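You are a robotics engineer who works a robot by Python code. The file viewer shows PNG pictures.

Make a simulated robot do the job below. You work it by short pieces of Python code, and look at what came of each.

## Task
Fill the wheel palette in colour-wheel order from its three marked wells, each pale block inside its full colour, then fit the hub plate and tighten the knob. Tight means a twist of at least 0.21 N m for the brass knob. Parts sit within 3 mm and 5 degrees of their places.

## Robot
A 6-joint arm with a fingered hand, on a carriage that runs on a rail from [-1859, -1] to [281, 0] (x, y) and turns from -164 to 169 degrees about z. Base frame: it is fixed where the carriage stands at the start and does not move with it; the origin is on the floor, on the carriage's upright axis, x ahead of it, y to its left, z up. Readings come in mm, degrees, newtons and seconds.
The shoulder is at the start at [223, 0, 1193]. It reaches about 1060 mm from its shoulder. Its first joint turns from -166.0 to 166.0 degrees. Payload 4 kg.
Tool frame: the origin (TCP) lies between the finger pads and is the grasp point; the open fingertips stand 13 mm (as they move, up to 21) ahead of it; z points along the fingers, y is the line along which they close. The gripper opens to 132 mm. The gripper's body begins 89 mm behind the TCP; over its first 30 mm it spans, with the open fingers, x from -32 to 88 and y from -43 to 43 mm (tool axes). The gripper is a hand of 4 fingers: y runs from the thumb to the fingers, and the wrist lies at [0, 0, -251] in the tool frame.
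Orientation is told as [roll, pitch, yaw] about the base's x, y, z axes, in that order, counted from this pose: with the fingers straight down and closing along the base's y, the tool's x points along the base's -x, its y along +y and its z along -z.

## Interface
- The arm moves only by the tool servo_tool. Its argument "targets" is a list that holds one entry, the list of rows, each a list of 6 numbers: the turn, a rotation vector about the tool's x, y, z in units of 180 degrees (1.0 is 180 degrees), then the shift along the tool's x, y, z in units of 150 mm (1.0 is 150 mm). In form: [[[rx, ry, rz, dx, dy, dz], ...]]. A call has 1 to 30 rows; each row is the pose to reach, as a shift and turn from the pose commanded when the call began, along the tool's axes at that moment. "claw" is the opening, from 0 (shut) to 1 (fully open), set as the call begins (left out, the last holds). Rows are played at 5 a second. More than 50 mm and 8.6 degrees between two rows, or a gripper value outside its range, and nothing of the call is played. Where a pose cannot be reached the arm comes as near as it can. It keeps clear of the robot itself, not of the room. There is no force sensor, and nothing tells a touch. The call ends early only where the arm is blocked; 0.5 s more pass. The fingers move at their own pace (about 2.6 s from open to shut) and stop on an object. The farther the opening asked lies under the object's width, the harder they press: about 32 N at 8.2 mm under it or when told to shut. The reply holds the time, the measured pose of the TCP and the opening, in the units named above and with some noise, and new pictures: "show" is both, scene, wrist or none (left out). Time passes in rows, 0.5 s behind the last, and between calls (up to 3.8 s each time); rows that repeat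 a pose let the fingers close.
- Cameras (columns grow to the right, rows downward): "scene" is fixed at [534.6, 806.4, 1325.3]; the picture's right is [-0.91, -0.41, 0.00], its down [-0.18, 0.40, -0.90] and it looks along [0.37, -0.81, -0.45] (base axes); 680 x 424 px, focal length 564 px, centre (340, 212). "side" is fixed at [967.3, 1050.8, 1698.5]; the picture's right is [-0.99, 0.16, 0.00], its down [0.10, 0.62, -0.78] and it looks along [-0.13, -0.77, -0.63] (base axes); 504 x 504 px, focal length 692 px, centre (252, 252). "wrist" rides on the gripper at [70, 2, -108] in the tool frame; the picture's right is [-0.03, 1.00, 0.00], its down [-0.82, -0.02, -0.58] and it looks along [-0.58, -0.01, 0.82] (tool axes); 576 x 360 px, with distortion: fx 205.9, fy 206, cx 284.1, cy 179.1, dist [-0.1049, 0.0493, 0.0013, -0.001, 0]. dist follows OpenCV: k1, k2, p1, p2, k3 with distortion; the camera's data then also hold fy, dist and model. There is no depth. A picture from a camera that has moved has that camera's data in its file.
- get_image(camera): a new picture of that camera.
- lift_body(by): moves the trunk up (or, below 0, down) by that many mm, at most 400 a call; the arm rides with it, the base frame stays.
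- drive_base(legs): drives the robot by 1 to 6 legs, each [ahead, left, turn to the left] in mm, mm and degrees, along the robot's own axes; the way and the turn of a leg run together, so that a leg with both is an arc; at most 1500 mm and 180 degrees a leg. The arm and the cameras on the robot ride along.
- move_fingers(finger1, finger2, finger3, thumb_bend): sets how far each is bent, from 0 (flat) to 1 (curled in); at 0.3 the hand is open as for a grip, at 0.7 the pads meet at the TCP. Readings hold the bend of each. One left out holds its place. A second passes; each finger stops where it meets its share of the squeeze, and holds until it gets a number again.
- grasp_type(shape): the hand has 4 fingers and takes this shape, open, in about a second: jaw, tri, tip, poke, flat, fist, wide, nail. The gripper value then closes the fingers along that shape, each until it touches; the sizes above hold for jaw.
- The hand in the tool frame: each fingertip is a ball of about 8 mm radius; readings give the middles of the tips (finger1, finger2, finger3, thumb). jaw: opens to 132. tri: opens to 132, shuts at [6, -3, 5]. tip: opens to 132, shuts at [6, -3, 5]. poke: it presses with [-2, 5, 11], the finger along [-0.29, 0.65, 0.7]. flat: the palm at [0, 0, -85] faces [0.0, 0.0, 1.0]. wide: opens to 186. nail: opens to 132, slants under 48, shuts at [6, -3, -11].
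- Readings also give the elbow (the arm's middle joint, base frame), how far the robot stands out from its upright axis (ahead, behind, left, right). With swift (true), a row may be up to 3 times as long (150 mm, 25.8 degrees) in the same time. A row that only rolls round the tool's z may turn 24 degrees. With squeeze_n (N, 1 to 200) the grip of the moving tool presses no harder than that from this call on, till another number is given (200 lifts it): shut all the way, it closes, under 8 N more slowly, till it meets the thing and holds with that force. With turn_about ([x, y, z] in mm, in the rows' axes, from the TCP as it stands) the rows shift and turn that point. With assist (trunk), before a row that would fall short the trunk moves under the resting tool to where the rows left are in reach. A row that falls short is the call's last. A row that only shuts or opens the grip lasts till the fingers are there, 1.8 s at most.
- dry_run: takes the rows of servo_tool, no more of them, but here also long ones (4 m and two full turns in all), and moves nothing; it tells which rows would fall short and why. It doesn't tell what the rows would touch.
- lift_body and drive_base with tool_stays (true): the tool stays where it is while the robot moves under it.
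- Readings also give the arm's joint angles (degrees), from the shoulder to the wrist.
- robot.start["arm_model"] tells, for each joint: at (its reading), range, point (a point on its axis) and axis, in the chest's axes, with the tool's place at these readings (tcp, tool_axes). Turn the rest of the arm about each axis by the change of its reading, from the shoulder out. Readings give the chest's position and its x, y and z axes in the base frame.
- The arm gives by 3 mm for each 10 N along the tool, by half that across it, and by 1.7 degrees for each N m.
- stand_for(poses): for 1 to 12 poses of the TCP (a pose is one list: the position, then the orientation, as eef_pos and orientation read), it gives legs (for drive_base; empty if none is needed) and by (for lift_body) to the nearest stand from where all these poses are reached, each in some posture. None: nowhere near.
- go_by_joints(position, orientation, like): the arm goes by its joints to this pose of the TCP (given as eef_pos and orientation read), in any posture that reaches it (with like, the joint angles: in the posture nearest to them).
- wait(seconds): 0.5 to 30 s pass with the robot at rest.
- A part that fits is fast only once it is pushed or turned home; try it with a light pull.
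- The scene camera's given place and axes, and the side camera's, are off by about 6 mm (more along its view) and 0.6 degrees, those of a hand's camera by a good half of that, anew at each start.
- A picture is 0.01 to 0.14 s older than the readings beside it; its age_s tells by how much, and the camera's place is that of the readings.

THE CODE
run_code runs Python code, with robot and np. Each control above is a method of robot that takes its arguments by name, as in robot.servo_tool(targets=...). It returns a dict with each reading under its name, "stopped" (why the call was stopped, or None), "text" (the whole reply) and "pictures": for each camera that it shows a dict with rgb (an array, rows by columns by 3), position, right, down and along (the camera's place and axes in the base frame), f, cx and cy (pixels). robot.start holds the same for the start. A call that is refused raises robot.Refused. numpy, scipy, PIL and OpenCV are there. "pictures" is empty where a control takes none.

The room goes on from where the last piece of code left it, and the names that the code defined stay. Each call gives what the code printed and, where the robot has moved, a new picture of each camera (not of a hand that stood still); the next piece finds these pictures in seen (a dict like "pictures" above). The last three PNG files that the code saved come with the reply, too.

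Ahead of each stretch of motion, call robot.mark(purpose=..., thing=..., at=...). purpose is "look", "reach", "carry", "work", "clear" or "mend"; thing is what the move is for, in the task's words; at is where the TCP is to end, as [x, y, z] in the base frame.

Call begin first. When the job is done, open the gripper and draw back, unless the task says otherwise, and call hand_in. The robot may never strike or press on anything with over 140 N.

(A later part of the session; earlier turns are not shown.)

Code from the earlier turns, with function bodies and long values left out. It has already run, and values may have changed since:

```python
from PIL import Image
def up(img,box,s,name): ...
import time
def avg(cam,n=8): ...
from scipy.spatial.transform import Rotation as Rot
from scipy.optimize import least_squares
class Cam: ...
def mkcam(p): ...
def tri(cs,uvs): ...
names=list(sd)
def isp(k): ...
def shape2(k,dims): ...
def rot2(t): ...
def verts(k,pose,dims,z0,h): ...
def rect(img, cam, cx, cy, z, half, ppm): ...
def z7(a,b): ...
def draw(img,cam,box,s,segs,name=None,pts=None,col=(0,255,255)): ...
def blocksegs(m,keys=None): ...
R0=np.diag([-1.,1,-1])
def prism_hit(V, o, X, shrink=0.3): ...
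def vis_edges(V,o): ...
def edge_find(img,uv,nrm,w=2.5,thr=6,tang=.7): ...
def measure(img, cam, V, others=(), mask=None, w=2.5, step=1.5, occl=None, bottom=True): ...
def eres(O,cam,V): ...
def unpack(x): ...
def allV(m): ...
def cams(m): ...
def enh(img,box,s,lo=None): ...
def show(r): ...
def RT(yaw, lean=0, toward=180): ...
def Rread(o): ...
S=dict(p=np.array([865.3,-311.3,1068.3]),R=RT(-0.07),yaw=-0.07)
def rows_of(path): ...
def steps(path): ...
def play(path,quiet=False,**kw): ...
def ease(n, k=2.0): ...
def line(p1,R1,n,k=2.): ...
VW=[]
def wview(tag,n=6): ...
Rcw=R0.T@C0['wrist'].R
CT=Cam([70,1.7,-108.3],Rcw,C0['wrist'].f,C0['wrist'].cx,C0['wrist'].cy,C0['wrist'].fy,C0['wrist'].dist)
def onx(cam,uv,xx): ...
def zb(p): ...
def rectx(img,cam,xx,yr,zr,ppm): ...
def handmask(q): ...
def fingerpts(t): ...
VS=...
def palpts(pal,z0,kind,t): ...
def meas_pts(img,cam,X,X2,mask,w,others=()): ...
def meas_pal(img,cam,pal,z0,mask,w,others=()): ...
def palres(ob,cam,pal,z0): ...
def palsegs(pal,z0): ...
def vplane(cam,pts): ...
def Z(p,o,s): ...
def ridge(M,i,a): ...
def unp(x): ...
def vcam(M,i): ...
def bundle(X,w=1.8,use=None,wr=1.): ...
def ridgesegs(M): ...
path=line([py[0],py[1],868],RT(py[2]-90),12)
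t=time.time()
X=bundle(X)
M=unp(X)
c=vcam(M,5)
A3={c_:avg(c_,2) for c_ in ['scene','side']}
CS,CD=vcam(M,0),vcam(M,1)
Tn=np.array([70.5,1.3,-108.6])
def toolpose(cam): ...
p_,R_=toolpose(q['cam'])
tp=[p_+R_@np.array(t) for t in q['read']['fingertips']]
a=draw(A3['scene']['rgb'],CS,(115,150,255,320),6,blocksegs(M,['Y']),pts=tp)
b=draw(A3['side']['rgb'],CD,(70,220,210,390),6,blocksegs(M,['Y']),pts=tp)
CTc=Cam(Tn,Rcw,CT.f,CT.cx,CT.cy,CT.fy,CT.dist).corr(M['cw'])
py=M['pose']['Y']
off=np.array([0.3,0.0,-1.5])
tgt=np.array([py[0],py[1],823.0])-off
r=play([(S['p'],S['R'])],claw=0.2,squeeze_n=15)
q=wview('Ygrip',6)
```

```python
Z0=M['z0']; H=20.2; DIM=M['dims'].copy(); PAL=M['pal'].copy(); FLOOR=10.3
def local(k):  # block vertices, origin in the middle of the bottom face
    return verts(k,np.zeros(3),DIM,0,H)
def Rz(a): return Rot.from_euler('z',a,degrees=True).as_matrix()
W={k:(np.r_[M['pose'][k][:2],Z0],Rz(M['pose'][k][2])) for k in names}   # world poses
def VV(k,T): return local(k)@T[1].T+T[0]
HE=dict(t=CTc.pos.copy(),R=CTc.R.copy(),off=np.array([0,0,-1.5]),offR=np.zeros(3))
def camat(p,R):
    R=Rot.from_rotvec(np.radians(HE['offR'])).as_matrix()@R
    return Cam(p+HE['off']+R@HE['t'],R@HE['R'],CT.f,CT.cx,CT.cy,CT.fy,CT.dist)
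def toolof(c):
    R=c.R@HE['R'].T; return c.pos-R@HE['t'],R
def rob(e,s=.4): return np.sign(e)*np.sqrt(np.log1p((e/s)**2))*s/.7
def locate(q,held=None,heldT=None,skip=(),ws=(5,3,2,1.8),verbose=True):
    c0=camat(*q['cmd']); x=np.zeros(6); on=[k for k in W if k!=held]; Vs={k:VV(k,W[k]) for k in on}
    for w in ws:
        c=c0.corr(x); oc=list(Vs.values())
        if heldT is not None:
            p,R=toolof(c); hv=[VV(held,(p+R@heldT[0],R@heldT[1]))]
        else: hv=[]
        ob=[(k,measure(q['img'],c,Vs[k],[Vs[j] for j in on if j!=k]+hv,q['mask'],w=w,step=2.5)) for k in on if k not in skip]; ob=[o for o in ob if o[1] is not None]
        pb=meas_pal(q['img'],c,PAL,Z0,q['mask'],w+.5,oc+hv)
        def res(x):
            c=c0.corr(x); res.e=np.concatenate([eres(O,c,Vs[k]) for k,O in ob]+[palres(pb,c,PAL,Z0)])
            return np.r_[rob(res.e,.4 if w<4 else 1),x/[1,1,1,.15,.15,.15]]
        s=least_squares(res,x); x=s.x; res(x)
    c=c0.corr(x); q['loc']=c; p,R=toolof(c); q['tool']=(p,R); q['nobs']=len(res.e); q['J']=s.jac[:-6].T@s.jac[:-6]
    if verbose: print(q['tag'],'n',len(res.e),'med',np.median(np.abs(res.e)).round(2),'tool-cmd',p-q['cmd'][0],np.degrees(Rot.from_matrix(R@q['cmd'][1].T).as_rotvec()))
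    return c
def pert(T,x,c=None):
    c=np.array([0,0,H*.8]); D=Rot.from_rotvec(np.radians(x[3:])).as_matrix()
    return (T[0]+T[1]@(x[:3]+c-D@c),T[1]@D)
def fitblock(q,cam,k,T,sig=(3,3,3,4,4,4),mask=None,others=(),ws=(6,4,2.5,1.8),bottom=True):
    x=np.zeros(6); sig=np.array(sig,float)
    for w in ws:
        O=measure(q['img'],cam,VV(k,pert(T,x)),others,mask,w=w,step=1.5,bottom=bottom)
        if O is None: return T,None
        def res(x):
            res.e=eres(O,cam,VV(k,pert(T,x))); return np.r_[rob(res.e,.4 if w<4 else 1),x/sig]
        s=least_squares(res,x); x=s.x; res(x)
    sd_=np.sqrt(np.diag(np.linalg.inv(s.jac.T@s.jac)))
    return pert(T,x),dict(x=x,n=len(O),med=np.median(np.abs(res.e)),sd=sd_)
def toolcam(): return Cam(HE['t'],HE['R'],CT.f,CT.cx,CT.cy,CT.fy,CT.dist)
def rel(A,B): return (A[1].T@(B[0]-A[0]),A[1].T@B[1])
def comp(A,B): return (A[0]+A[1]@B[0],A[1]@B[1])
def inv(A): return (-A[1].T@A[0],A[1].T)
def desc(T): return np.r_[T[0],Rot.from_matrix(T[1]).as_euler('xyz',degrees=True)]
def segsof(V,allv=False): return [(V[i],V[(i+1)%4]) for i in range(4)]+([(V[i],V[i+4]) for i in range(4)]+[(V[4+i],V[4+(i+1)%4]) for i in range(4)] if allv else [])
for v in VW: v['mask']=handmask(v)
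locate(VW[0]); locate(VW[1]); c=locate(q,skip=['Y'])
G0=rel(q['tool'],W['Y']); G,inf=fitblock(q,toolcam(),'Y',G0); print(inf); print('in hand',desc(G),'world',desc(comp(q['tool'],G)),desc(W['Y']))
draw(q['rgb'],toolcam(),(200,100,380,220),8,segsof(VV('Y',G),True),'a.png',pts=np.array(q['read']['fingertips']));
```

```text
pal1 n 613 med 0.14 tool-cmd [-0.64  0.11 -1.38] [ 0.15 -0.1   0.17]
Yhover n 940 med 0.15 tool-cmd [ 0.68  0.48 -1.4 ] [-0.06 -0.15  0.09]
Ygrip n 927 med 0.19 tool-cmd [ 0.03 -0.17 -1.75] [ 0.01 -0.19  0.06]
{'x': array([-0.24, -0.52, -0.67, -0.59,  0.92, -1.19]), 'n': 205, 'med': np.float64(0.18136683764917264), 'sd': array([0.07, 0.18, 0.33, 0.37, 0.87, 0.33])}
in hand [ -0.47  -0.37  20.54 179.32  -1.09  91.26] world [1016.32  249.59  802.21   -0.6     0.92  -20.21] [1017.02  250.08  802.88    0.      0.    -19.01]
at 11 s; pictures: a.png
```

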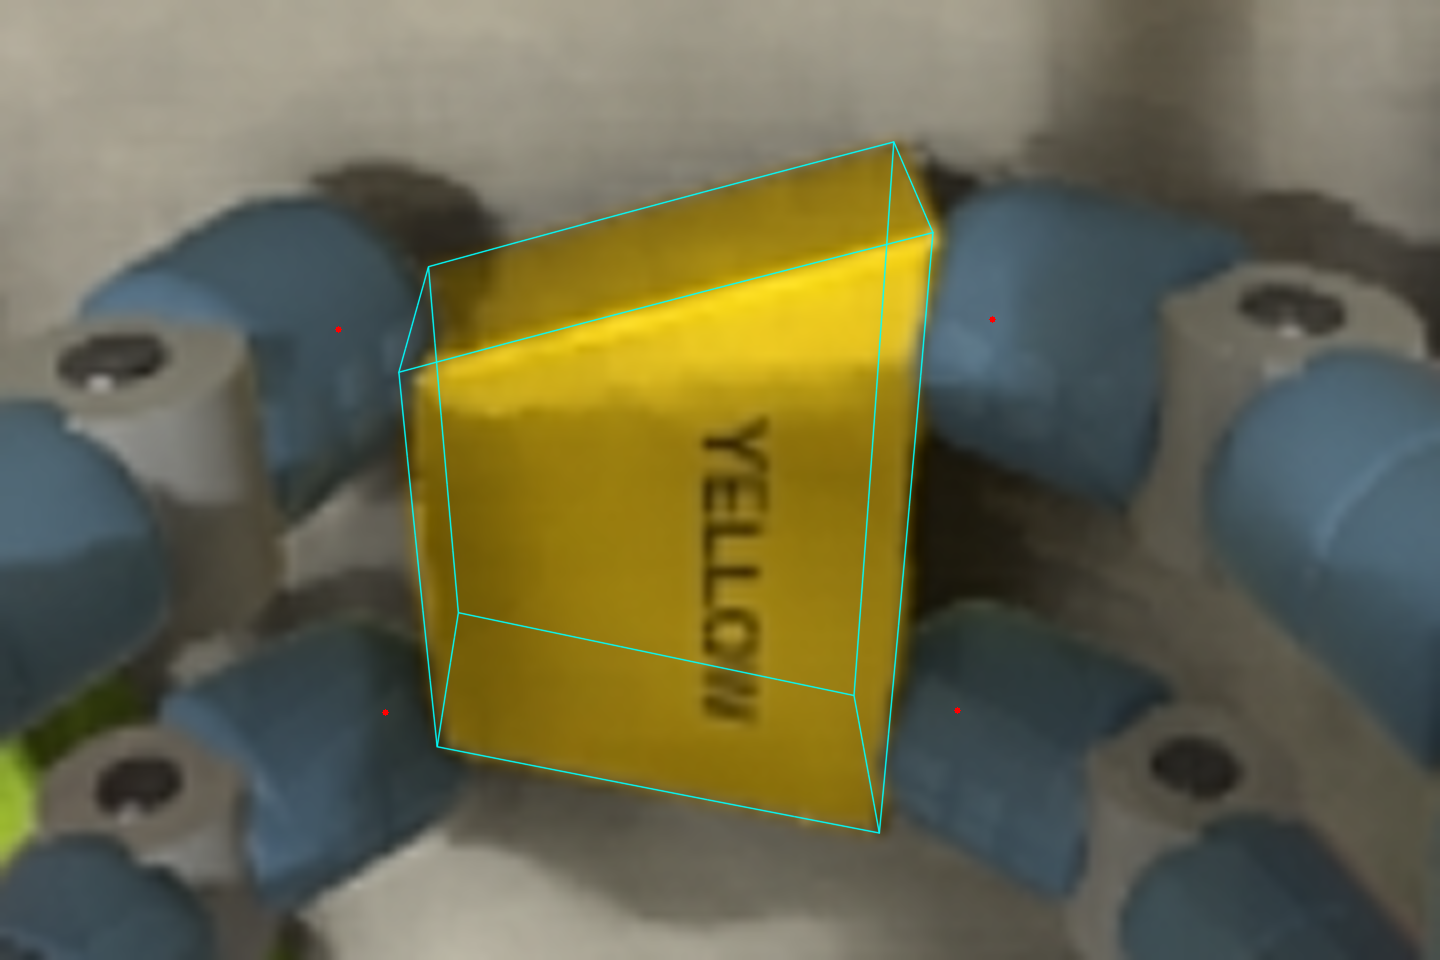

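```python
def sstep(u): u=np.clip(u,0,1); return u*u*(3-2*u)
def yawof(R,near):
    A=R@R0; y=np.degrees(np.arctan2(A[1,0]-A[0,1],A[0,0]+A[1,1])); return y+360*np.round((near-y)/360)
def leanof(R,y): return Rot.from_matrix(R@(Rz(y)@R0).T).as_rotvec()
def arc(pB,RB,yawB,zc,upA=25,upB=25,via=None,vmax=46,wmax=8.3,dA=None,dB=None):
    # rise, cross at height zc, sink; corners rounded; returns rows of poses
    pA=S['p']; yA=yawof(S['R'],S['yaw']); yB=yawof(RB,yawB); lA=leanof(S['R'],yA); lB=leanof(RB,yB); pB=np.array(pB,float)
    dA=np.array([0,0,1.]) if dA is None else np.array(dA)/dA[2]; dB=np.array([0,0,1.]) if dB is None else np.array(dB)/dB[2]
    a1=pA+dA*min(upA,max(zc-pA[2],0)); a2=pA+dA*max(zc-pA[2],0); b1=pB+dB*min(upB,max(zc-pB[2],0)); b2=pB+dB*max(zc-pB[2],0)
    mid=[] if via is None else [np.r_[via[:2],zc]]
    na=(mid+[b2])[0]; nb=([a2]+mid)[-1]
    a3=a2+(na-a2)*min(.45,70/max(np.linalg.norm(na-a2),1e-6)); b3=b2+(nb-b2)*min(.45,70/max(np.linalg.norm(nb-b2),1e-6))
    t=np.linspace(0,1,80)[:,None]; bez=lambda a,b,c:(1-t)**2*a+2*t*(1-t)*b+t*t*c
    segs=[pA+(a1-pA)*t,bez(a1,a2,a3),bez(a3,mid[0] if mid else (a3+b3)/2,b3),bez(b3,b2,b1),b1+(pB-b1)*t]
    P=np.vstack(segs); d=np.r_[0,np.linalg.norm(np.diff(P,axis=0),axis=1)]; s=np.cumsum(d); u=np.clip((s-s[79])/max(s[319]-s[79],1e-6),0,1); u=.65*u+.35*sstep(u)
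    ang=np.hypot(yB-yA,np.degrees(np.linalg.norm(lB-lA)))
    v=np.minimum(vmax,np.minimum(np.sqrt(25+2*11*s),np.sqrt(9+2*8*(s[-1]-s))))
    dt=np.maximum(d/v,np.r_[0,np.diff(u)]*ang/wmax); T=np.cumsum(dt); n=int(np.ceil(T[-1])); out=[]
    for tt in np.linspace(0,T[-1],n+1)[1:]:
        p=np.array([np.interp(tt,T,P[:,i]) for i in range(3)]); w=np.interp(tt,T,u)
        out.append((p,Rot.from_rotvec(lA+(lB-lA)*w).as_matrix()@Rz(yA+(yB-yA)*w)@R0))
    out[-1]=(pB,RB); return out
def run(path,yaw,**kw):
    st=steps(path).max(0); assert st[0]<50 and st[1]<8.6,st
    for i in range(0,len(path),30):
        part=path[i:i+30]; d=robot.dry_run(targets=[rows_of(part)])['text']
        assert d.startswith('every row is in reach'),d
        r=play(part,**kw); kw={}
        assert not r['stopped'],r['text']
    S['yaw']=yaw; return r
ANG=dict(Y=0,YO=30,O=60,RO=90,R=120,RP=150,P=180,BP=210,B=240,BG=270,G=300,YG=330,pY=0,pO=60,pR=120,pP=180,pB=240,pG=300)
FULL=dict(Y='yellow',YO='yellow-orange',O='orange',RO='red-orange',R='red',RP='red-purple',P='purple',BP='blue-purple',B='blue',BG='blue-green',G='green',YG='yellow-green')
def nm(k): return ('pale '+FULL[k[1:]] if isp(k) else FULL[k])+' block'
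def seat(k,dz=0,dr=0):
    a=ANG[k]+PAL[2]; r_=(39.8 if isp(k) else 97.0)+dr
    return (np.array([PAL[0]+r_*np.cos(np.radians(a)),PAL[1]+r_*np.sin(np.radians(a)),Z0+FLOOR+dz]),Rz(a))
def cmdfor(T):  # commanded pose that puts the true tool at T
    return T[0]-HE['off'],Rot.from_rotvec(-np.radians(HE['offR'])).as_matrix()@T[1]
def flat(G,Rtool):
    # drop the (weakly measured) tilt of the held block: it was level when the tool had orientation Rtool
    B=Rtool@G[1]; a=np.degrees(np.arctan2(B[1,0]-B[0,1],B[0,0]+B[1,1])); R2=Rtool.T@Rz(a); c=np.array([0,0,H*.8])
    return (G[0]+G[1]@c-R2@c,R2)
HE['offR']=np.array([0,-.15,.1])
Gf=flat(G,q['tool'][1]); Rgrip=q['tool'][1]
pB,RB=cmdfor(comp(seat('Y',18),inv(Gf))); print(pB,yawof(RB,-90))
path=arc(pB,RB,-90,pB[2]+25,upA=22,upB=8); print(len(path),np.array([p for p,_ in path]))
robot.mark(purpose='carry',thing=nm('Y'),at=[float(v) for v in pB-[0,0,17]])
r=run(path,-90)
q=wview('Yover',6); q['mask']=handmask(q)
G2,inf=fitblock(q,toolcam(),'Y',G,ws=(4,2.5,1.8)); print(inf,desc(G2))
c=locate(q,held='Y',heldT=G2); print('block',desc(comp(q['tool'],G2)),'seat',desc(seat('Y')))
draw(q['rgb'],c,(60,0,460,300),3.8,segsof(VV('Y',comp(q['tool'],G2)))+ridgesegs(M)+palsegs(PAL,Z0),'a.png');
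```

```text
[1003.7  -109.19  853.22] -88.77247234786302
14 [[1016.72  250.08  834.28]
 [1016.68  249.07  853.64]
 [1015.92  227.96  872.14]
 [1014.53  189.71  878.06]
 [1012.97  146.68  878.22]
 [1011.41  103.64  878.22]
 [1009.85   60.61  878.22]
 [1008.3    17.57  878.22]
 [1006.82  -23.11  878.22]
 [1005.59  -56.96  877.91]
 [1004.62  -83.78  875.54]
 [1003.93 -102.87  869.9 ]
 [1003.7  -109.19  859.41]
 [1003.7  -109.19  853.22]]
t 14.7 rows 14 stop None cmd [1003.7  -109.19  853.22] err [0.2  0.09 0.08] [-0.18  0.22 -0.03] j [10.5, 54.1, 0.0, 95.7, -0.2, 30.4, -11.6] tips [[18.3, 21.8, 4.5], [-18.7, 15.2, 3.0], [-18.2, -12.5, 1.7], [18.9, -23.3, 4.7]] [0.62, 0.67, 0.69, 0.6] 29.6
cam in cmd tool [  69.72    1.44 -109.08] [ 0.09 -0.15 -0.03]
{'x': array([-0.5 , -0.46, -1.01,  2.15, -2.22, -5.6 ]), 'n': 92, 'med': np.float64(0.3570879732941602), 'sd': array([0.14, 0.28, 0.48, 0.95, 1.36, 0.69])} [  -0.37   -0.23   21.53 -178.53    1.09   96.87]
Yover n 120 med 0.13 tool-cmd [-0.43 -0.56  0.7 ] [-0.07 -0.08  0.1 ]
block [1003.09 -110.12  832.4     1.49   -1.2    -5.54] seat [1003.67 -109.46  813.18    0.      0.      0.08]
at 15 s; pictures: scene, wrist, side, a.png
```

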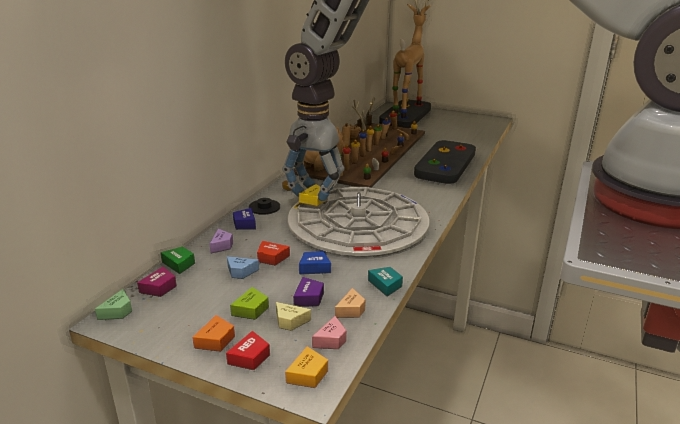

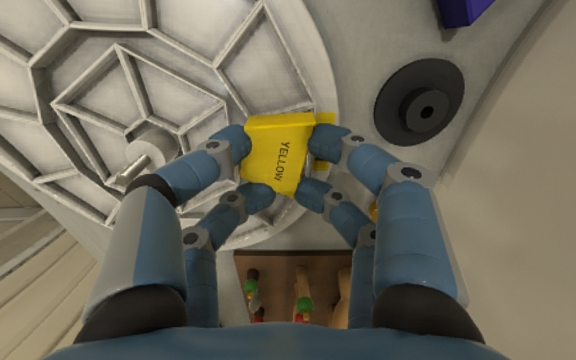

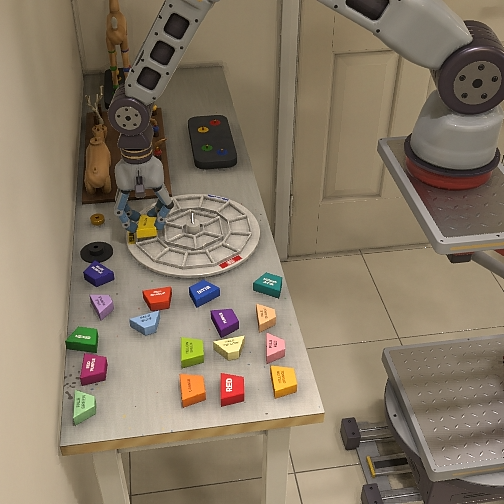

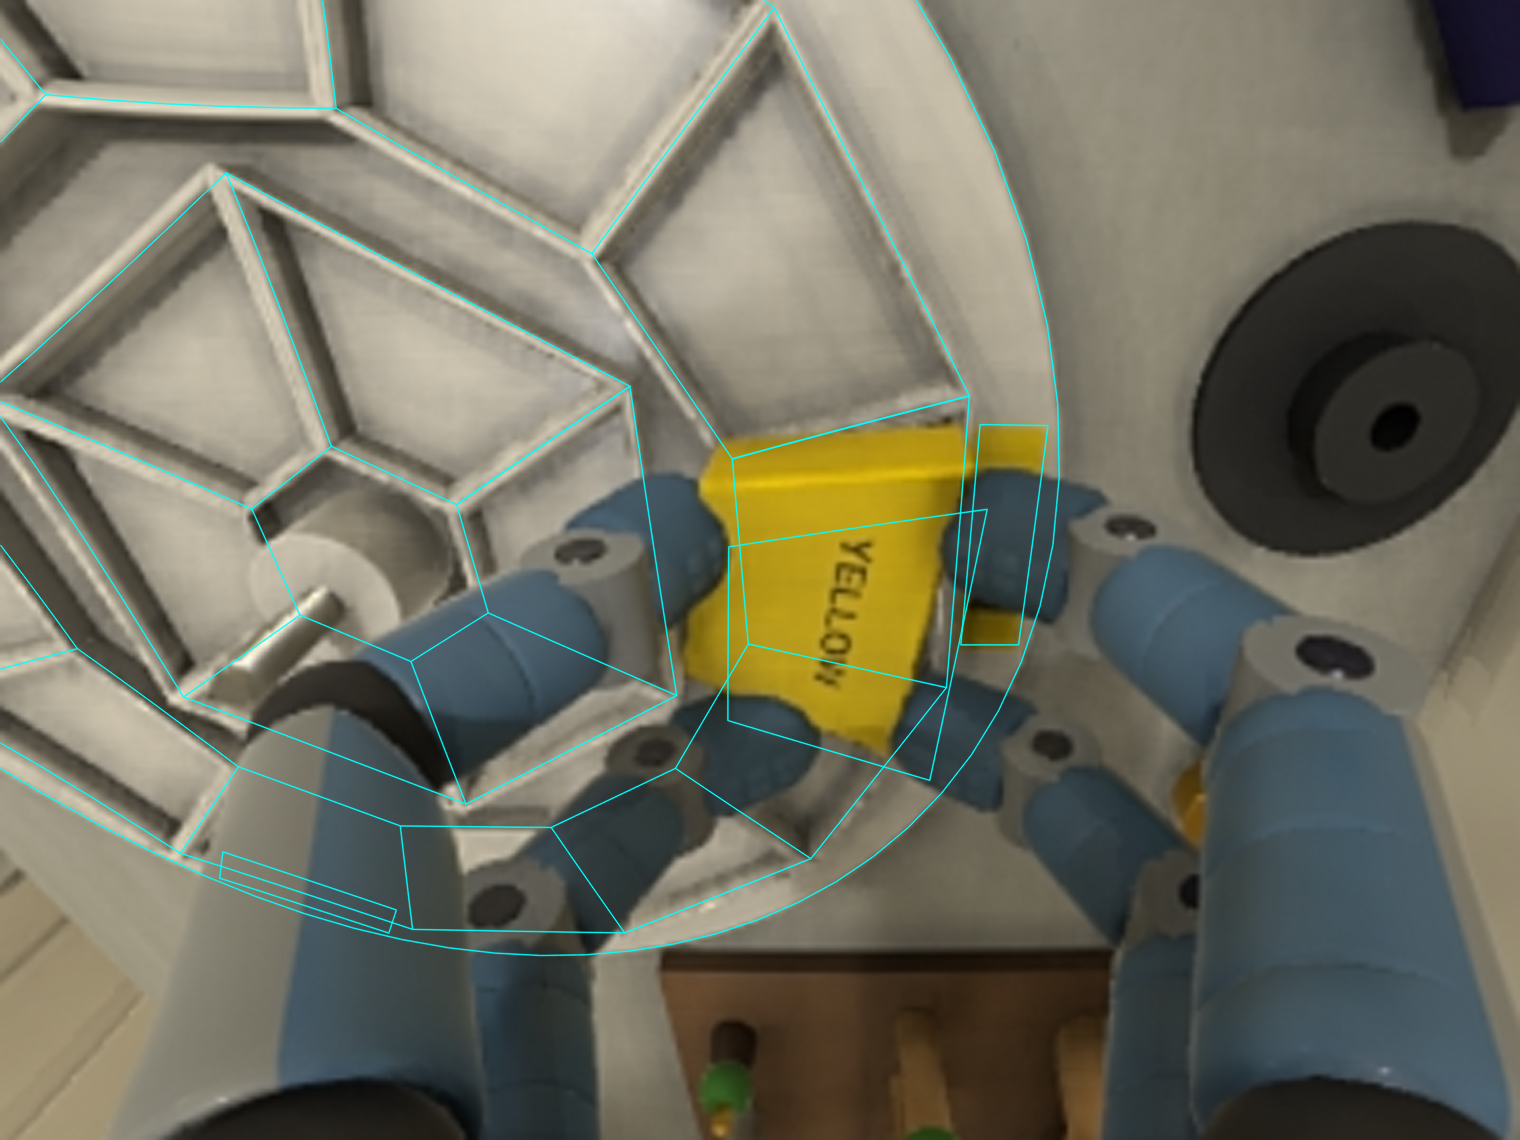

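```python
def fitcorners(cam,k,T,obs):
    idx=[o[0] for o in obs]; uv=np.array([o[1] for o in obs])
    s=least_squares(lambda x:np.r_[(cam.proj(VV(k,pert(T,x))[idx])-uv).ravel(),x/20],np.zeros(6)); print('corner res',s.fun[:-6].std())
    return pert(T,s.x)
print(toolcam().proj(VV('Y',G)))
ob=[(1,Z((968,477),(60,0),3.8)),(0,Z((885,757),(60,0),3.8)),(3,Z((684,675),(60,0),3.8)),(2,Z((700,490),(60,0),3.8)),(5,Z((960,425),(60,0),3.8)),(6,Z((722,441),(60,0),3.8))]
G2=fitcorners(toolcam(),'Y',G,ob); print(desc(G2))
G3,inf=fitblock(q,toolcam(),'Y',G2,ws=(2.5,1.8)); print(inf,desc(G3)); print('world',desc(comp(q['tool'],G3)))
print('tips in block frame',[inv(G3)[0]+G3[1].T@np.array(t) for t in q['read']['fingertips']])
draw(q['rgb'],toolcam(),(200,100,380,220),8,segsof(VV('Y',G3),True),'a.png',pts=np.array(q['read']['fingertips']));
A3={c_:avg(c_,2) for c_ in ['scene','side']}
sg=segsof(VV('Y',comp(q['tool'],G3)),True)
Image.fromarray(np.hstack([draw(A3['scene']['rgb'],CS,(275,160,350,235),10,[]),draw(A3['side']['rgb'],CD,(105,185,180,260),10,[])])).save('b.png')
Image.fromarray(np.hstack([draw(A3['scene']['rgb'],CS,(275,160,350,235),10,sg),draw(A3['side']['rgb'],CD,(105,185,180,260),10,sg)])).save('c.png')
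```

```text
[[309.42 203.63]
 [316.12 128.58]
 [249.36 146.03]
 [254.15 192.85]
 [306.26 186.44]
 [311.23 117.25]
 [253.07 132.84]
 [256.8  176.09]]
corner res 0.35138666179319283
[   7.8    -5.06   21.   -177.3     2.08  102.32]
{'x': array([-0.14,  0.05,  0.15,  1.26, -1.4 ,  1.14]), 'n': 190, 'med': np.float64(0.20520053375339398), 'sd': array([0.07, 0.18, 0.34, 0.37, 0.83, 0.32])} [   8.14   -4.74   20.81 -176.09    3.55  101.27]
world [ 998.38 -101.72  833.11    3.94   -3.66   -9.94]
tips in block frame [array([25.01, 16.12, 13.72]), array([ 25.85, -21.27,  17.73]), array([ -1.28, -25.97,  21.04]), array([-19.27,   8.09,  16.82])]
at 15 s; pictures: a.png, b.png, c.png
```

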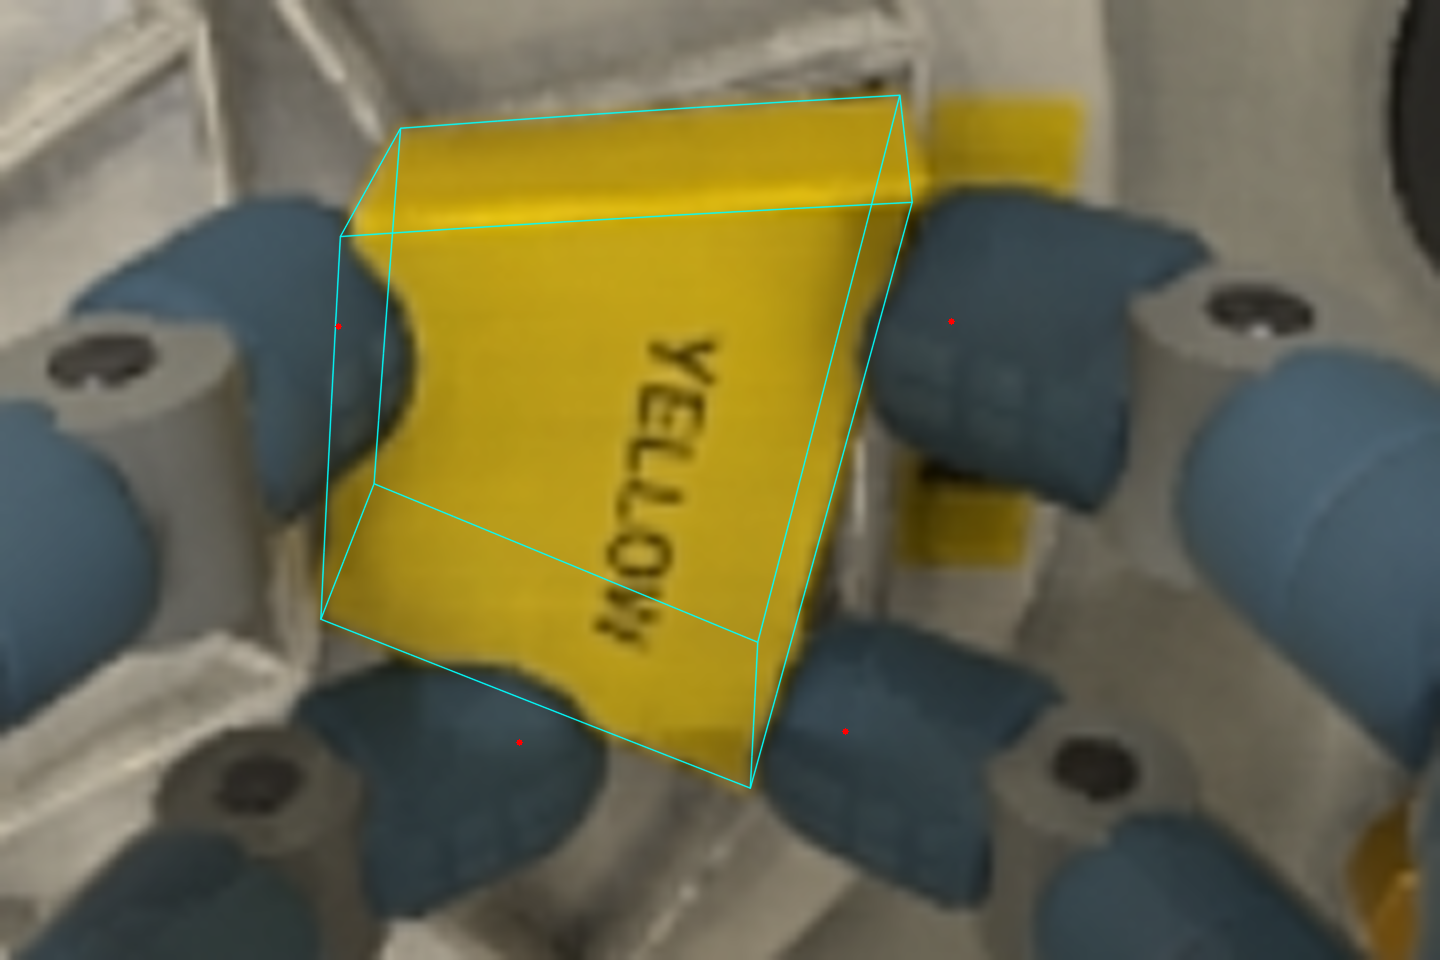

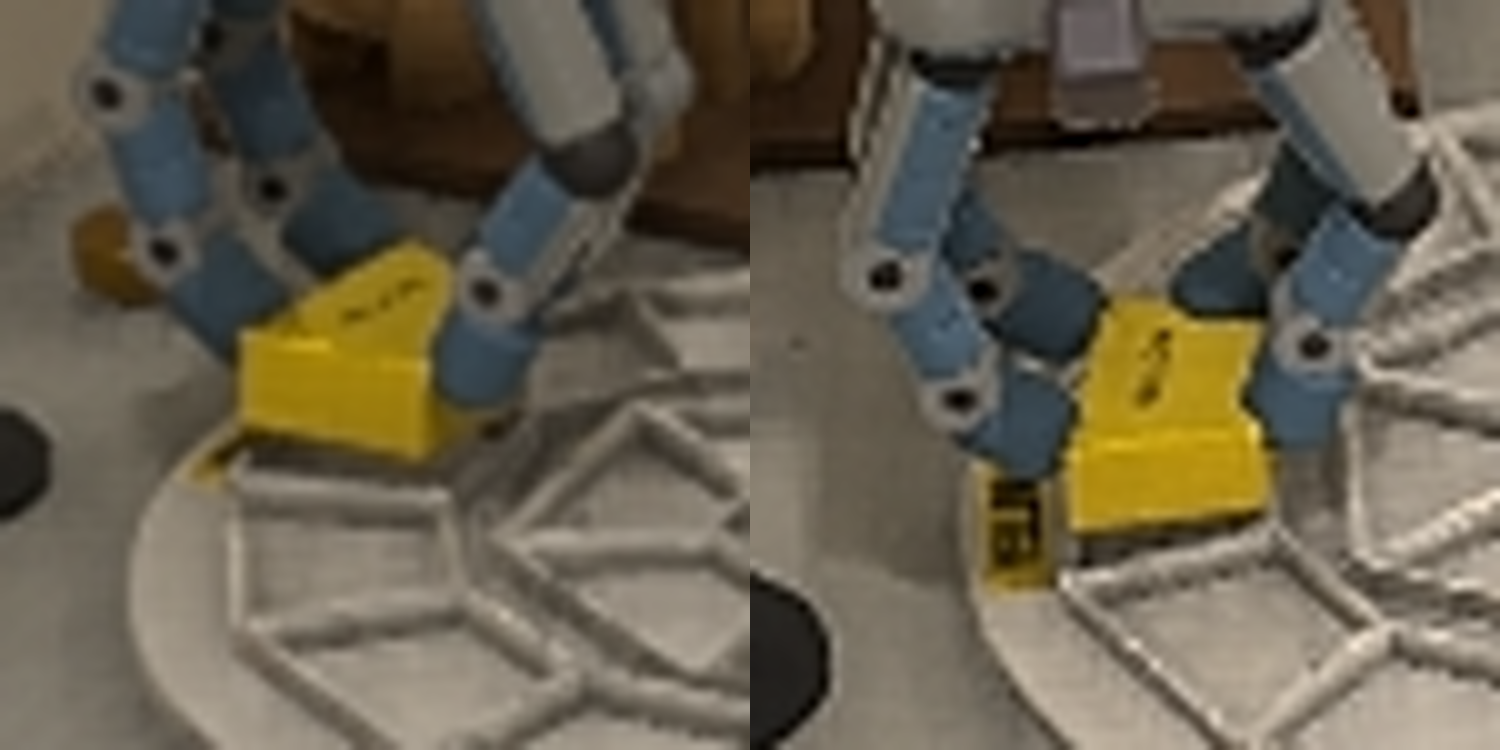

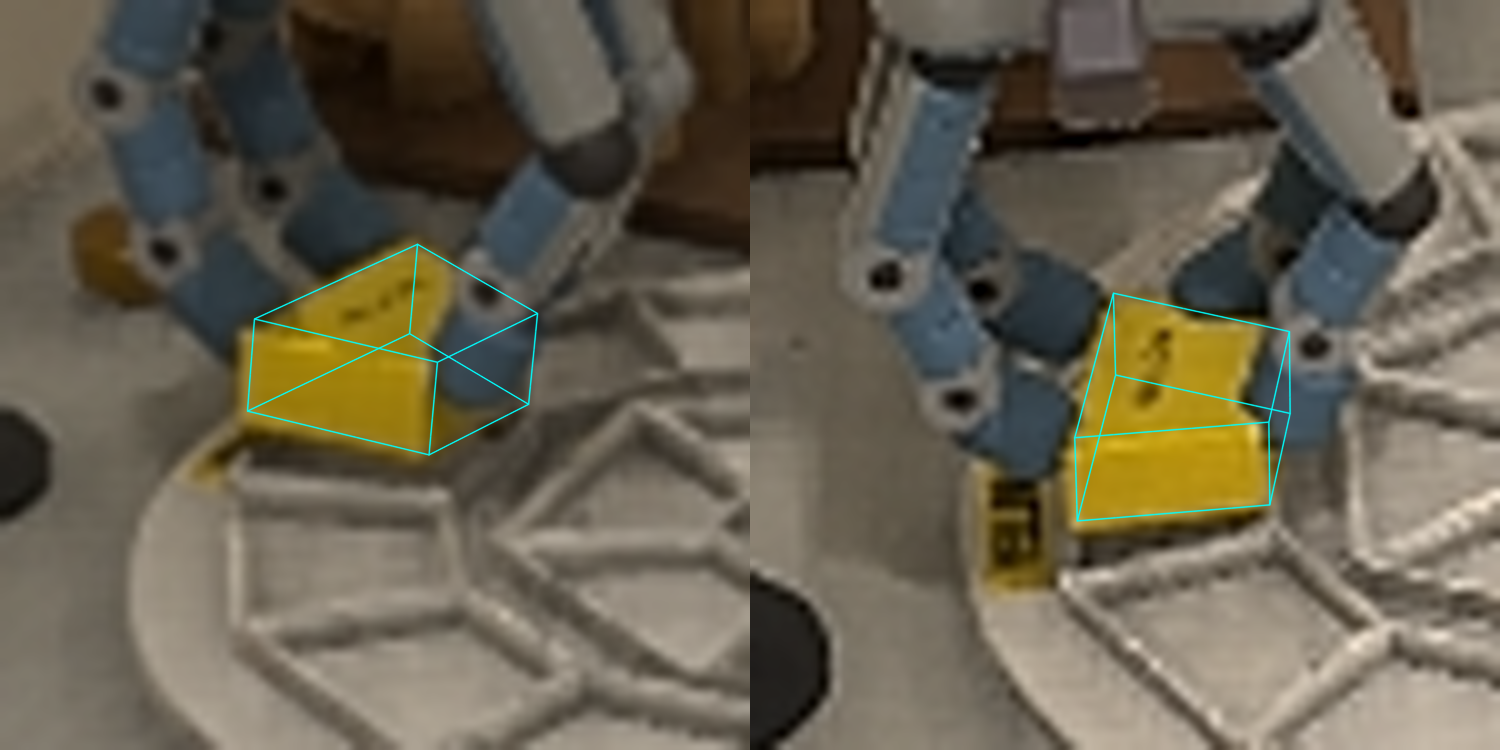

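```python
obs=[(q['loc'],[(1,Z((968,477),(60,0),3.8)),(0,Z((885,757),(60,0),3.8)),(3,Z((684,675),(60,0),3.8)),(2,Z((700,490),(60,0),3.8)),(5,Z((960,425),(60,0),3.8)),(6,Z((722,441),(60,0),3.8))]),
 (CS,[(i,Z(p,(275,160),10)) for i,p in [(1,(243,330)),(0,(412,240)),(2,(428,362)),(5,(240,420)),(6,(420,462))]]),
 (CD,[(i,Z(np.array(p)-[750,0],(105,185),10)) for i,p in [(1,(1072,440)),(2,(1265,422)),(0,(1112,293)),(5,(1070,532)),(6,(1272,510))]])]
T0=comp(q['tool'],G3)
def f(x):
    V=VV('Y',pert(T0,x)); return np.concatenate([(c.proj(V[[o[0] for o in ob]])-np.array([o[1] for o in ob])).ravel() for c,ob in obs])
s=least_squares(f,np.zeros(6)); T1=pert(T0,s.x); print(desc(T1),s.fun)
G4=rel(q['tool'],T1); print(desc(G4))
print('tips in block frame',[inv(G4)[0]+G4[1].T@np.array(t) for t in q['read']['fingertips']])
pp=robot.get_image(camera='wrist')['pictures']['wrist']; print(pp['age_s'],np.abs(pp['rgb'].astype(float)-q['img']).mean())
print([ (a,seen[a]['age_s']) for a in seen])
draw(pp['rgb'],toolcam(),(200,100,380,220),8,segsof(VV('Y',G4),True),'a.png',pts=np.array(q['read']['fingertips']));
```

```text
[ 998.14 -102.12  832.79    2.38   -2.1   -11.01] [ 0.6  -0.59  0.53 -0.48 -0.08 -0.18 -0.26 -0.17 -0.05  0.62  0.4  -0.01  0.84 -0.56  0.71  0.43  0.51  0.12  0.83 -0.37  0.85 -0.62 -0.11  0.31  0.02  0.25
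  0.26 -0.04  0.65 -0.72 -0.29 -0.42]
[   7.74   -4.99   21.12 -177.65    2.    102.33]
tips in block frame [array([24.48, 16.67, 15.11]), array([ 25.99, -20.8 ,  18.09]), array([ -1.12, -26.13,  20.56]), array([-19.69,   7.68,  16.82])]
0.046 7.209536826540932
[('scene', 0.026), ('wrist', 0.046), ('side', 0.043)]
at 15 s; pictures: a.png
```

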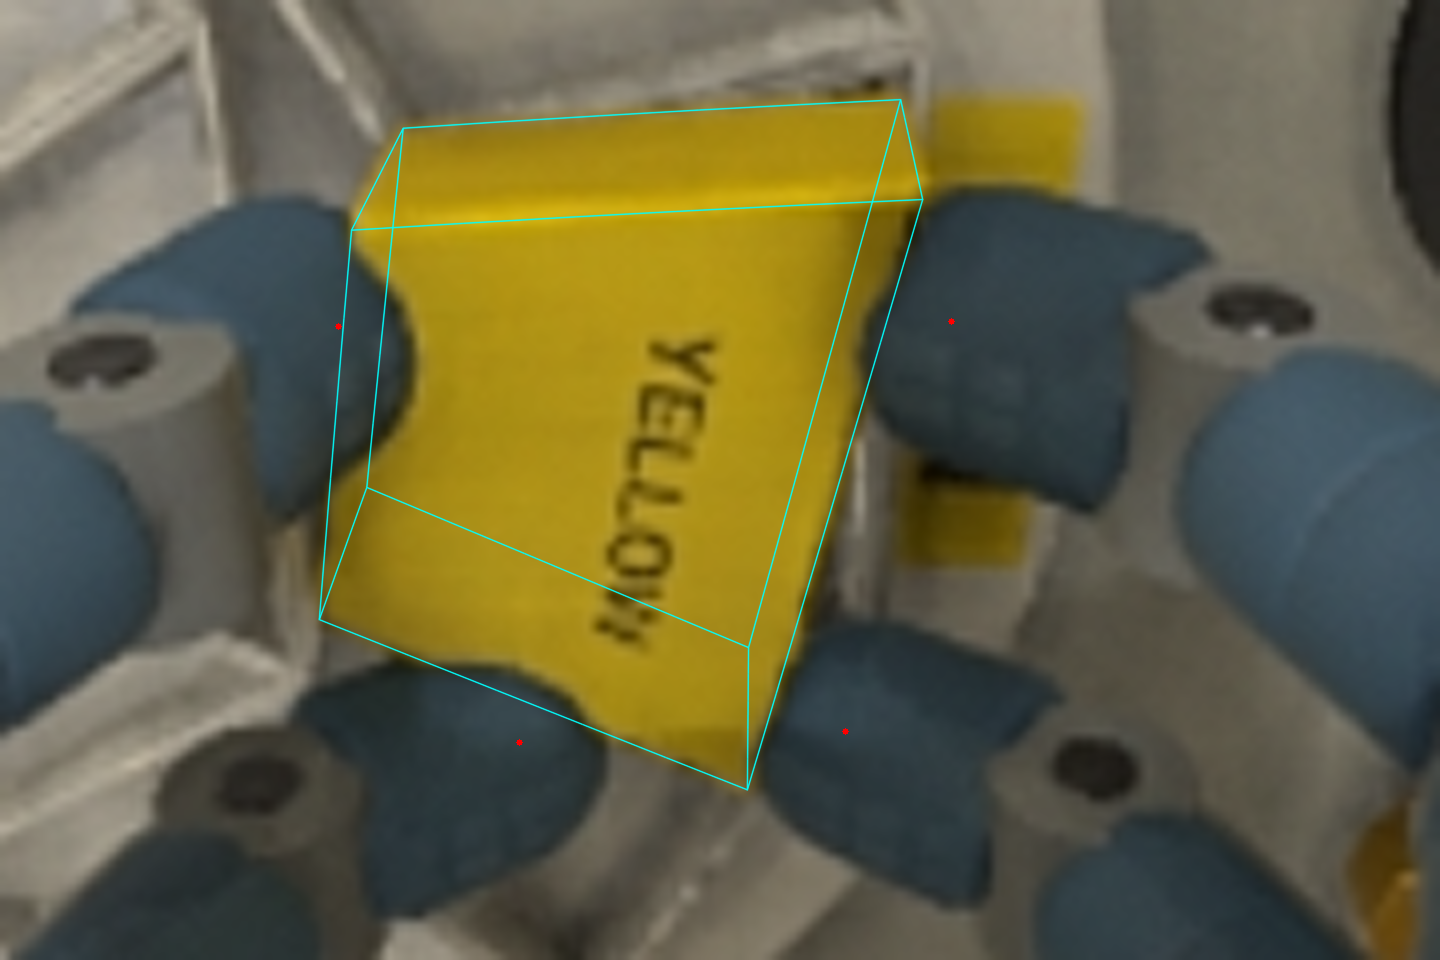

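```python
HE['off']=np.array([-0.4,-0.5,0.6])
pB,RB=cmdfor(comp(seat('Y',13),inv(G4))); print(pB,yawof(RB,-90),np.degrees(leanof(RB,yawof(RB,-90))))
r=run(line(pB,RB,3,1.2),-90,squeeze_n=5)
q=wview('Yover2',6); q['mask']=handmask(q)
G5,inf=fitblock(q,toolcam(),'Y',G4,ws=(5,3,1.8)); print(inf,desc(G5))
c=locate(q,held='Y',heldT=G5); print('block',desc(comp(q['tool'],G5)),'seat',desc(seat('Y')))
draw(q['rgb'],toolcam(),(200,100,380,220),8,segsof(VV('Y',G5),True),'a.png',pts=np.array(q['read']['fingertips']));
```

```text
[1011.33 -114.59  846.71] -77.72607227374246 [-2.34  2.15  0.  ]
t 15.8 rows 3 stop None cmd [1011.33 -114.59  846.71] err [-0.43  0.69  0.59] [ 0.15 -0.07 -0.31] j [9.8, 56.0, 0.0, 92.4, -4.8, 33.3, -17.8] tips [[18.4, 24.4, 5.3], [-18.0, 18.9, 3.6], [-18.2, -16.7, 2.9], [19.5, -22.6, 4.8]] [0.6, 0.64, 0.65, 0.6] 30.5
cam in cmd tool [  70.42    1.2  -109.47] [-0.14  0.01  0.41]
{'x': array([ 1.94,  0.16, -1.06,  2.57,  1.14,  2.13]), 'n': 202, 'med': np.float64(0.18819367001100074), 'sd': array([0.08, 0.17, 0.31, 0.35, 0.77, 0.31])} [   8.3    -3.18   22.06 -175.14    1.    100.14]
Yover2 n 162 med 0.14 tool-cmd [-0.67 -0.18  0.4 ] [ 0.13 -0.25 -0.05]
block [1005.07 -108.19  824.95    2.73    0.98    2.08] seat [1003.67 -109.46  813.18    0.      0.      0.08]
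at 16 s; pictures: scene, wrist, side, a.png
```

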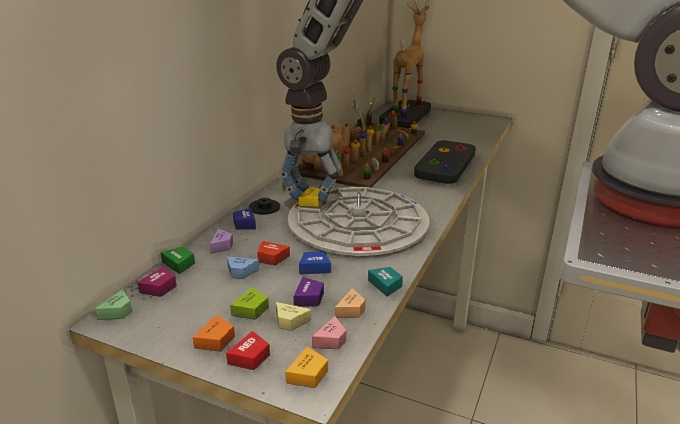

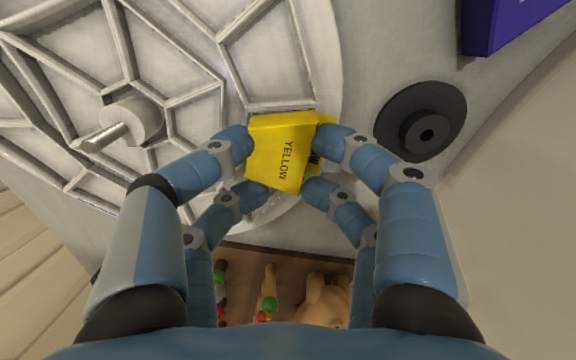

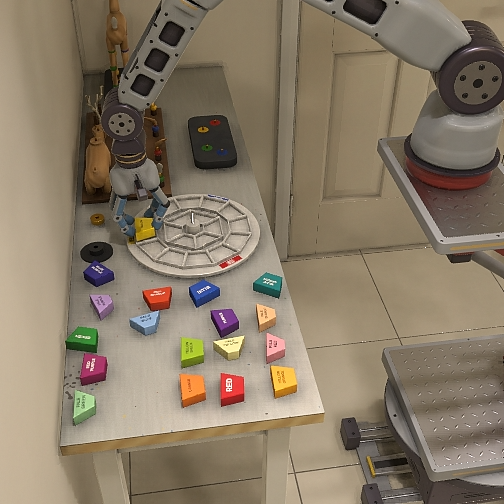

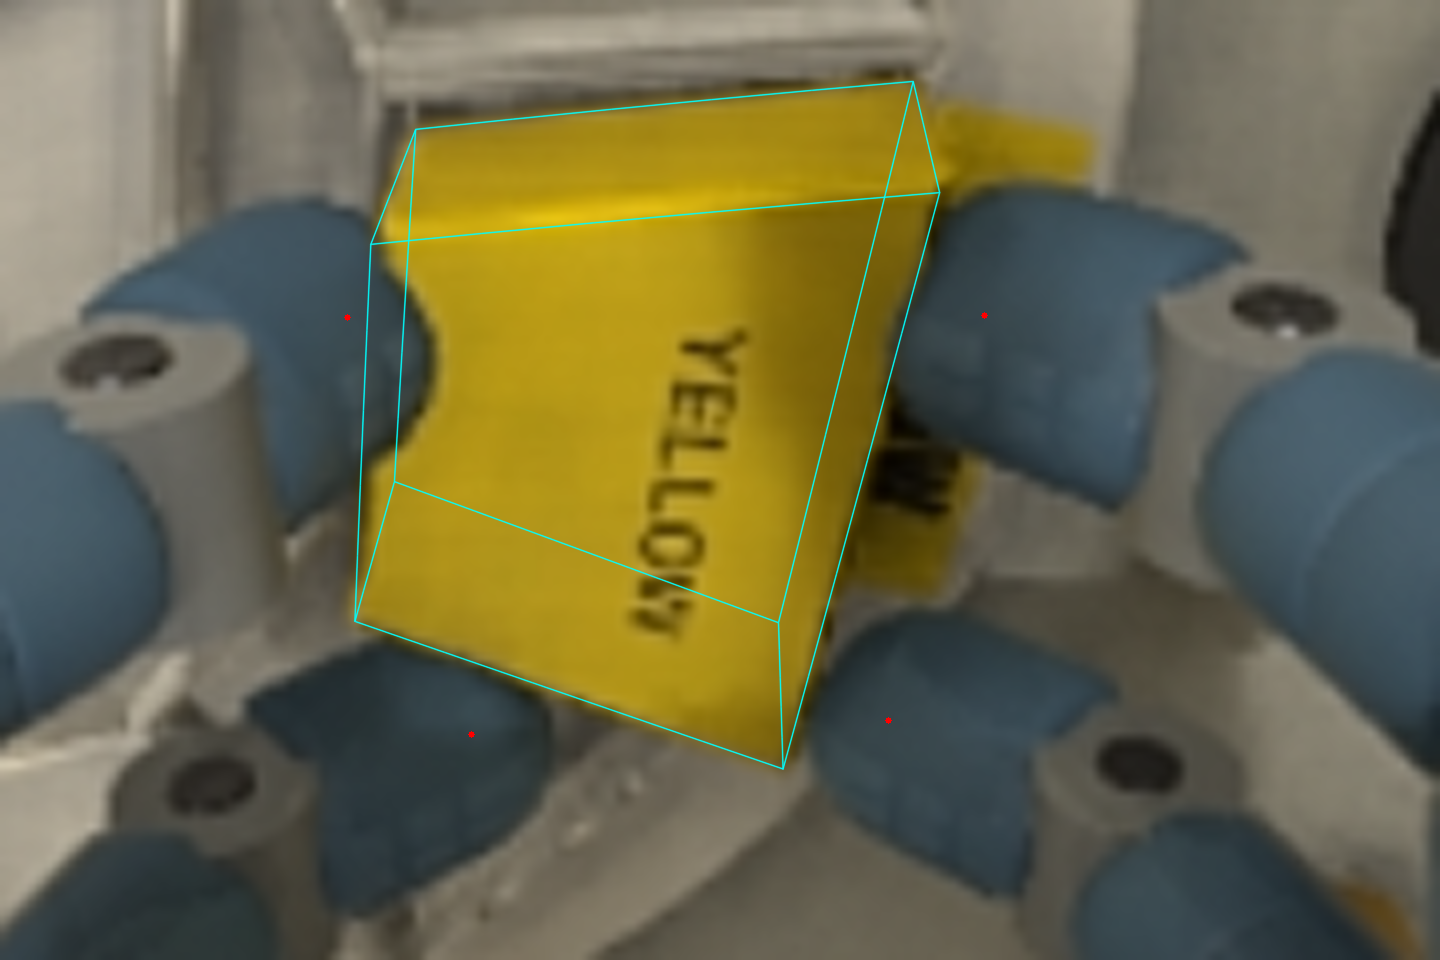

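```python
print('tips in block frame',[inv(G5)[0]+G5[1].T@np.array(t) for t in q['read']['fingertips']])
HE['off']=np.array([-0.6,-0.3,0.4])
pB,RB=cmdfor(comp(seat('Y',1.5),inv(G5))); print(pB,yawof(RB,-90),np.degrees(leanof(RB,yawof(RB,-90))))
p1=S['p']+(pB-S['p'])*[1,1,.25]
r=run([(p1,RB),(p1+(pB-p1)*.6,RB),(pB,RB)],-90)
q=wview('Ydown',4); q['mask']=handmask(q)
G6,inf=fitblock(q,toolcam(),'Y',G5,ws=(4,3,1.8),bottom=False); print(inf,desc(G6))
c=locate(q,held='Y',heldT=G6); Tb=comp(q['tool'],G6); print('block',desc(Tb),'seat',desc(seat('Y')))
if np.linalg.norm(Tb[0][:2]-seat('Y')[0][:2])<2 and Tb[0][2]<Z0+FLOOR+3.5:
    robot.mark(purpose='clear',thing=nm('Y'),at=[float(v) for v in S['p']])
    r=play([(S['p'],S['R'])],claw=0.38)
    q=wview('Yfree',4); q['mask']=handmask(q); c=locate(q,held='Y',heldT=G6)
    T,inf=fitblock(q,c,'Y',seat('Y'),sig=(3,3,1,1,1,4),bottom=False,ws=(4,3,1.8)); print(inf)
    draw(q['rgb'],c,(200,80,380,220),8,segsof(VV('Y',T))+ridgesegs(M),'a.png');
```

```text
tips in block frame [array([25.66, 16.13, 15.  ]), array([ 26.69, -20.39,  19.8 ]), array([ -8.31, -26.72,  21.65]), array([-20.78,   9.08,  16.92])]
[1009.25 -114.87  836.83] -79.92246597609471 [-4.86  1.15 -0.  ]
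t 16.9 rows 3 stop None cmd [1009.25 -114.87  836.83] err [ 0.55 -0.33  0.27] [ 0.22 -0.15  0.06] j [8.9, 56.5, 0.0, 93.7, -9.6, 30.4, -10.9] tips [[18.4, 23.9, 4.2], [-17.9, 18.5, 4.5], [-18.2, -16.7, 2.9], [19.5, -22.6, 4.8]] [0.61, 0.64, 0.65, 0.6] 30.9
cam in cmd tool [  69.22    0.34 -108.53] [-0.16  0.05 -0.2 ]
{'x': array([-0.22, -0.42, -2.05, -2.03,  1.9 , -0.85]), 'n': 146, 'med': np.float64(0.17425766177072666), 'sd': array([0.08, 0.29, 0.42, 0.51, 0.89, 0.33])} [   7.62   -4.04   24.19 -177.17   -0.96  100.86]
Ydown n 47 med 0.15 tool-cmd [ 0.17 -0.4   0.89] [-0.06 -0.18  0.21]
block [1003.68 -110.59  813.13   -2.11    1.85   -0.7 ] seat [1003.67 -109.46  813.18    0.      0.      0.08]
t 18.4 rows 1 stop None cmd [1009.25 -114.87  836.83] err [ 0.65  0.57 -0.73] [ 0.2  -0.05  0.05] j [8.9, 56.5, 0.0, 93.7, -9.7, 30.4, -10.8] tips [[18.6, 33.0, 6.2], [-17.9, 33.1, 5.0], [-18.5, -31.7, 5.2], [18.8, -33.0, 5.5]] [0.55, 0.55, 0.55, 0.55] 50.1
cam in cmd tool [  70.18    0.8  -109.43] [-0.26  0.12 -0.15]
Yfree n 64 med 0.11 tool-cmd [ 0.31 -0.24  0.14] [-0.01 -0.2   0.23]
{'x': array([ 0.22, -0.01,  0.42, -0.86,  0.45, -0.55]), 'n': 157, 'med': np.float64(0.15650523661085813), 'sd': array([0.06, 0.21, 0.3 , 0.35, 0.61, 0.26])}
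at 18 s; pictures: scene, wrist, side, a.png
```

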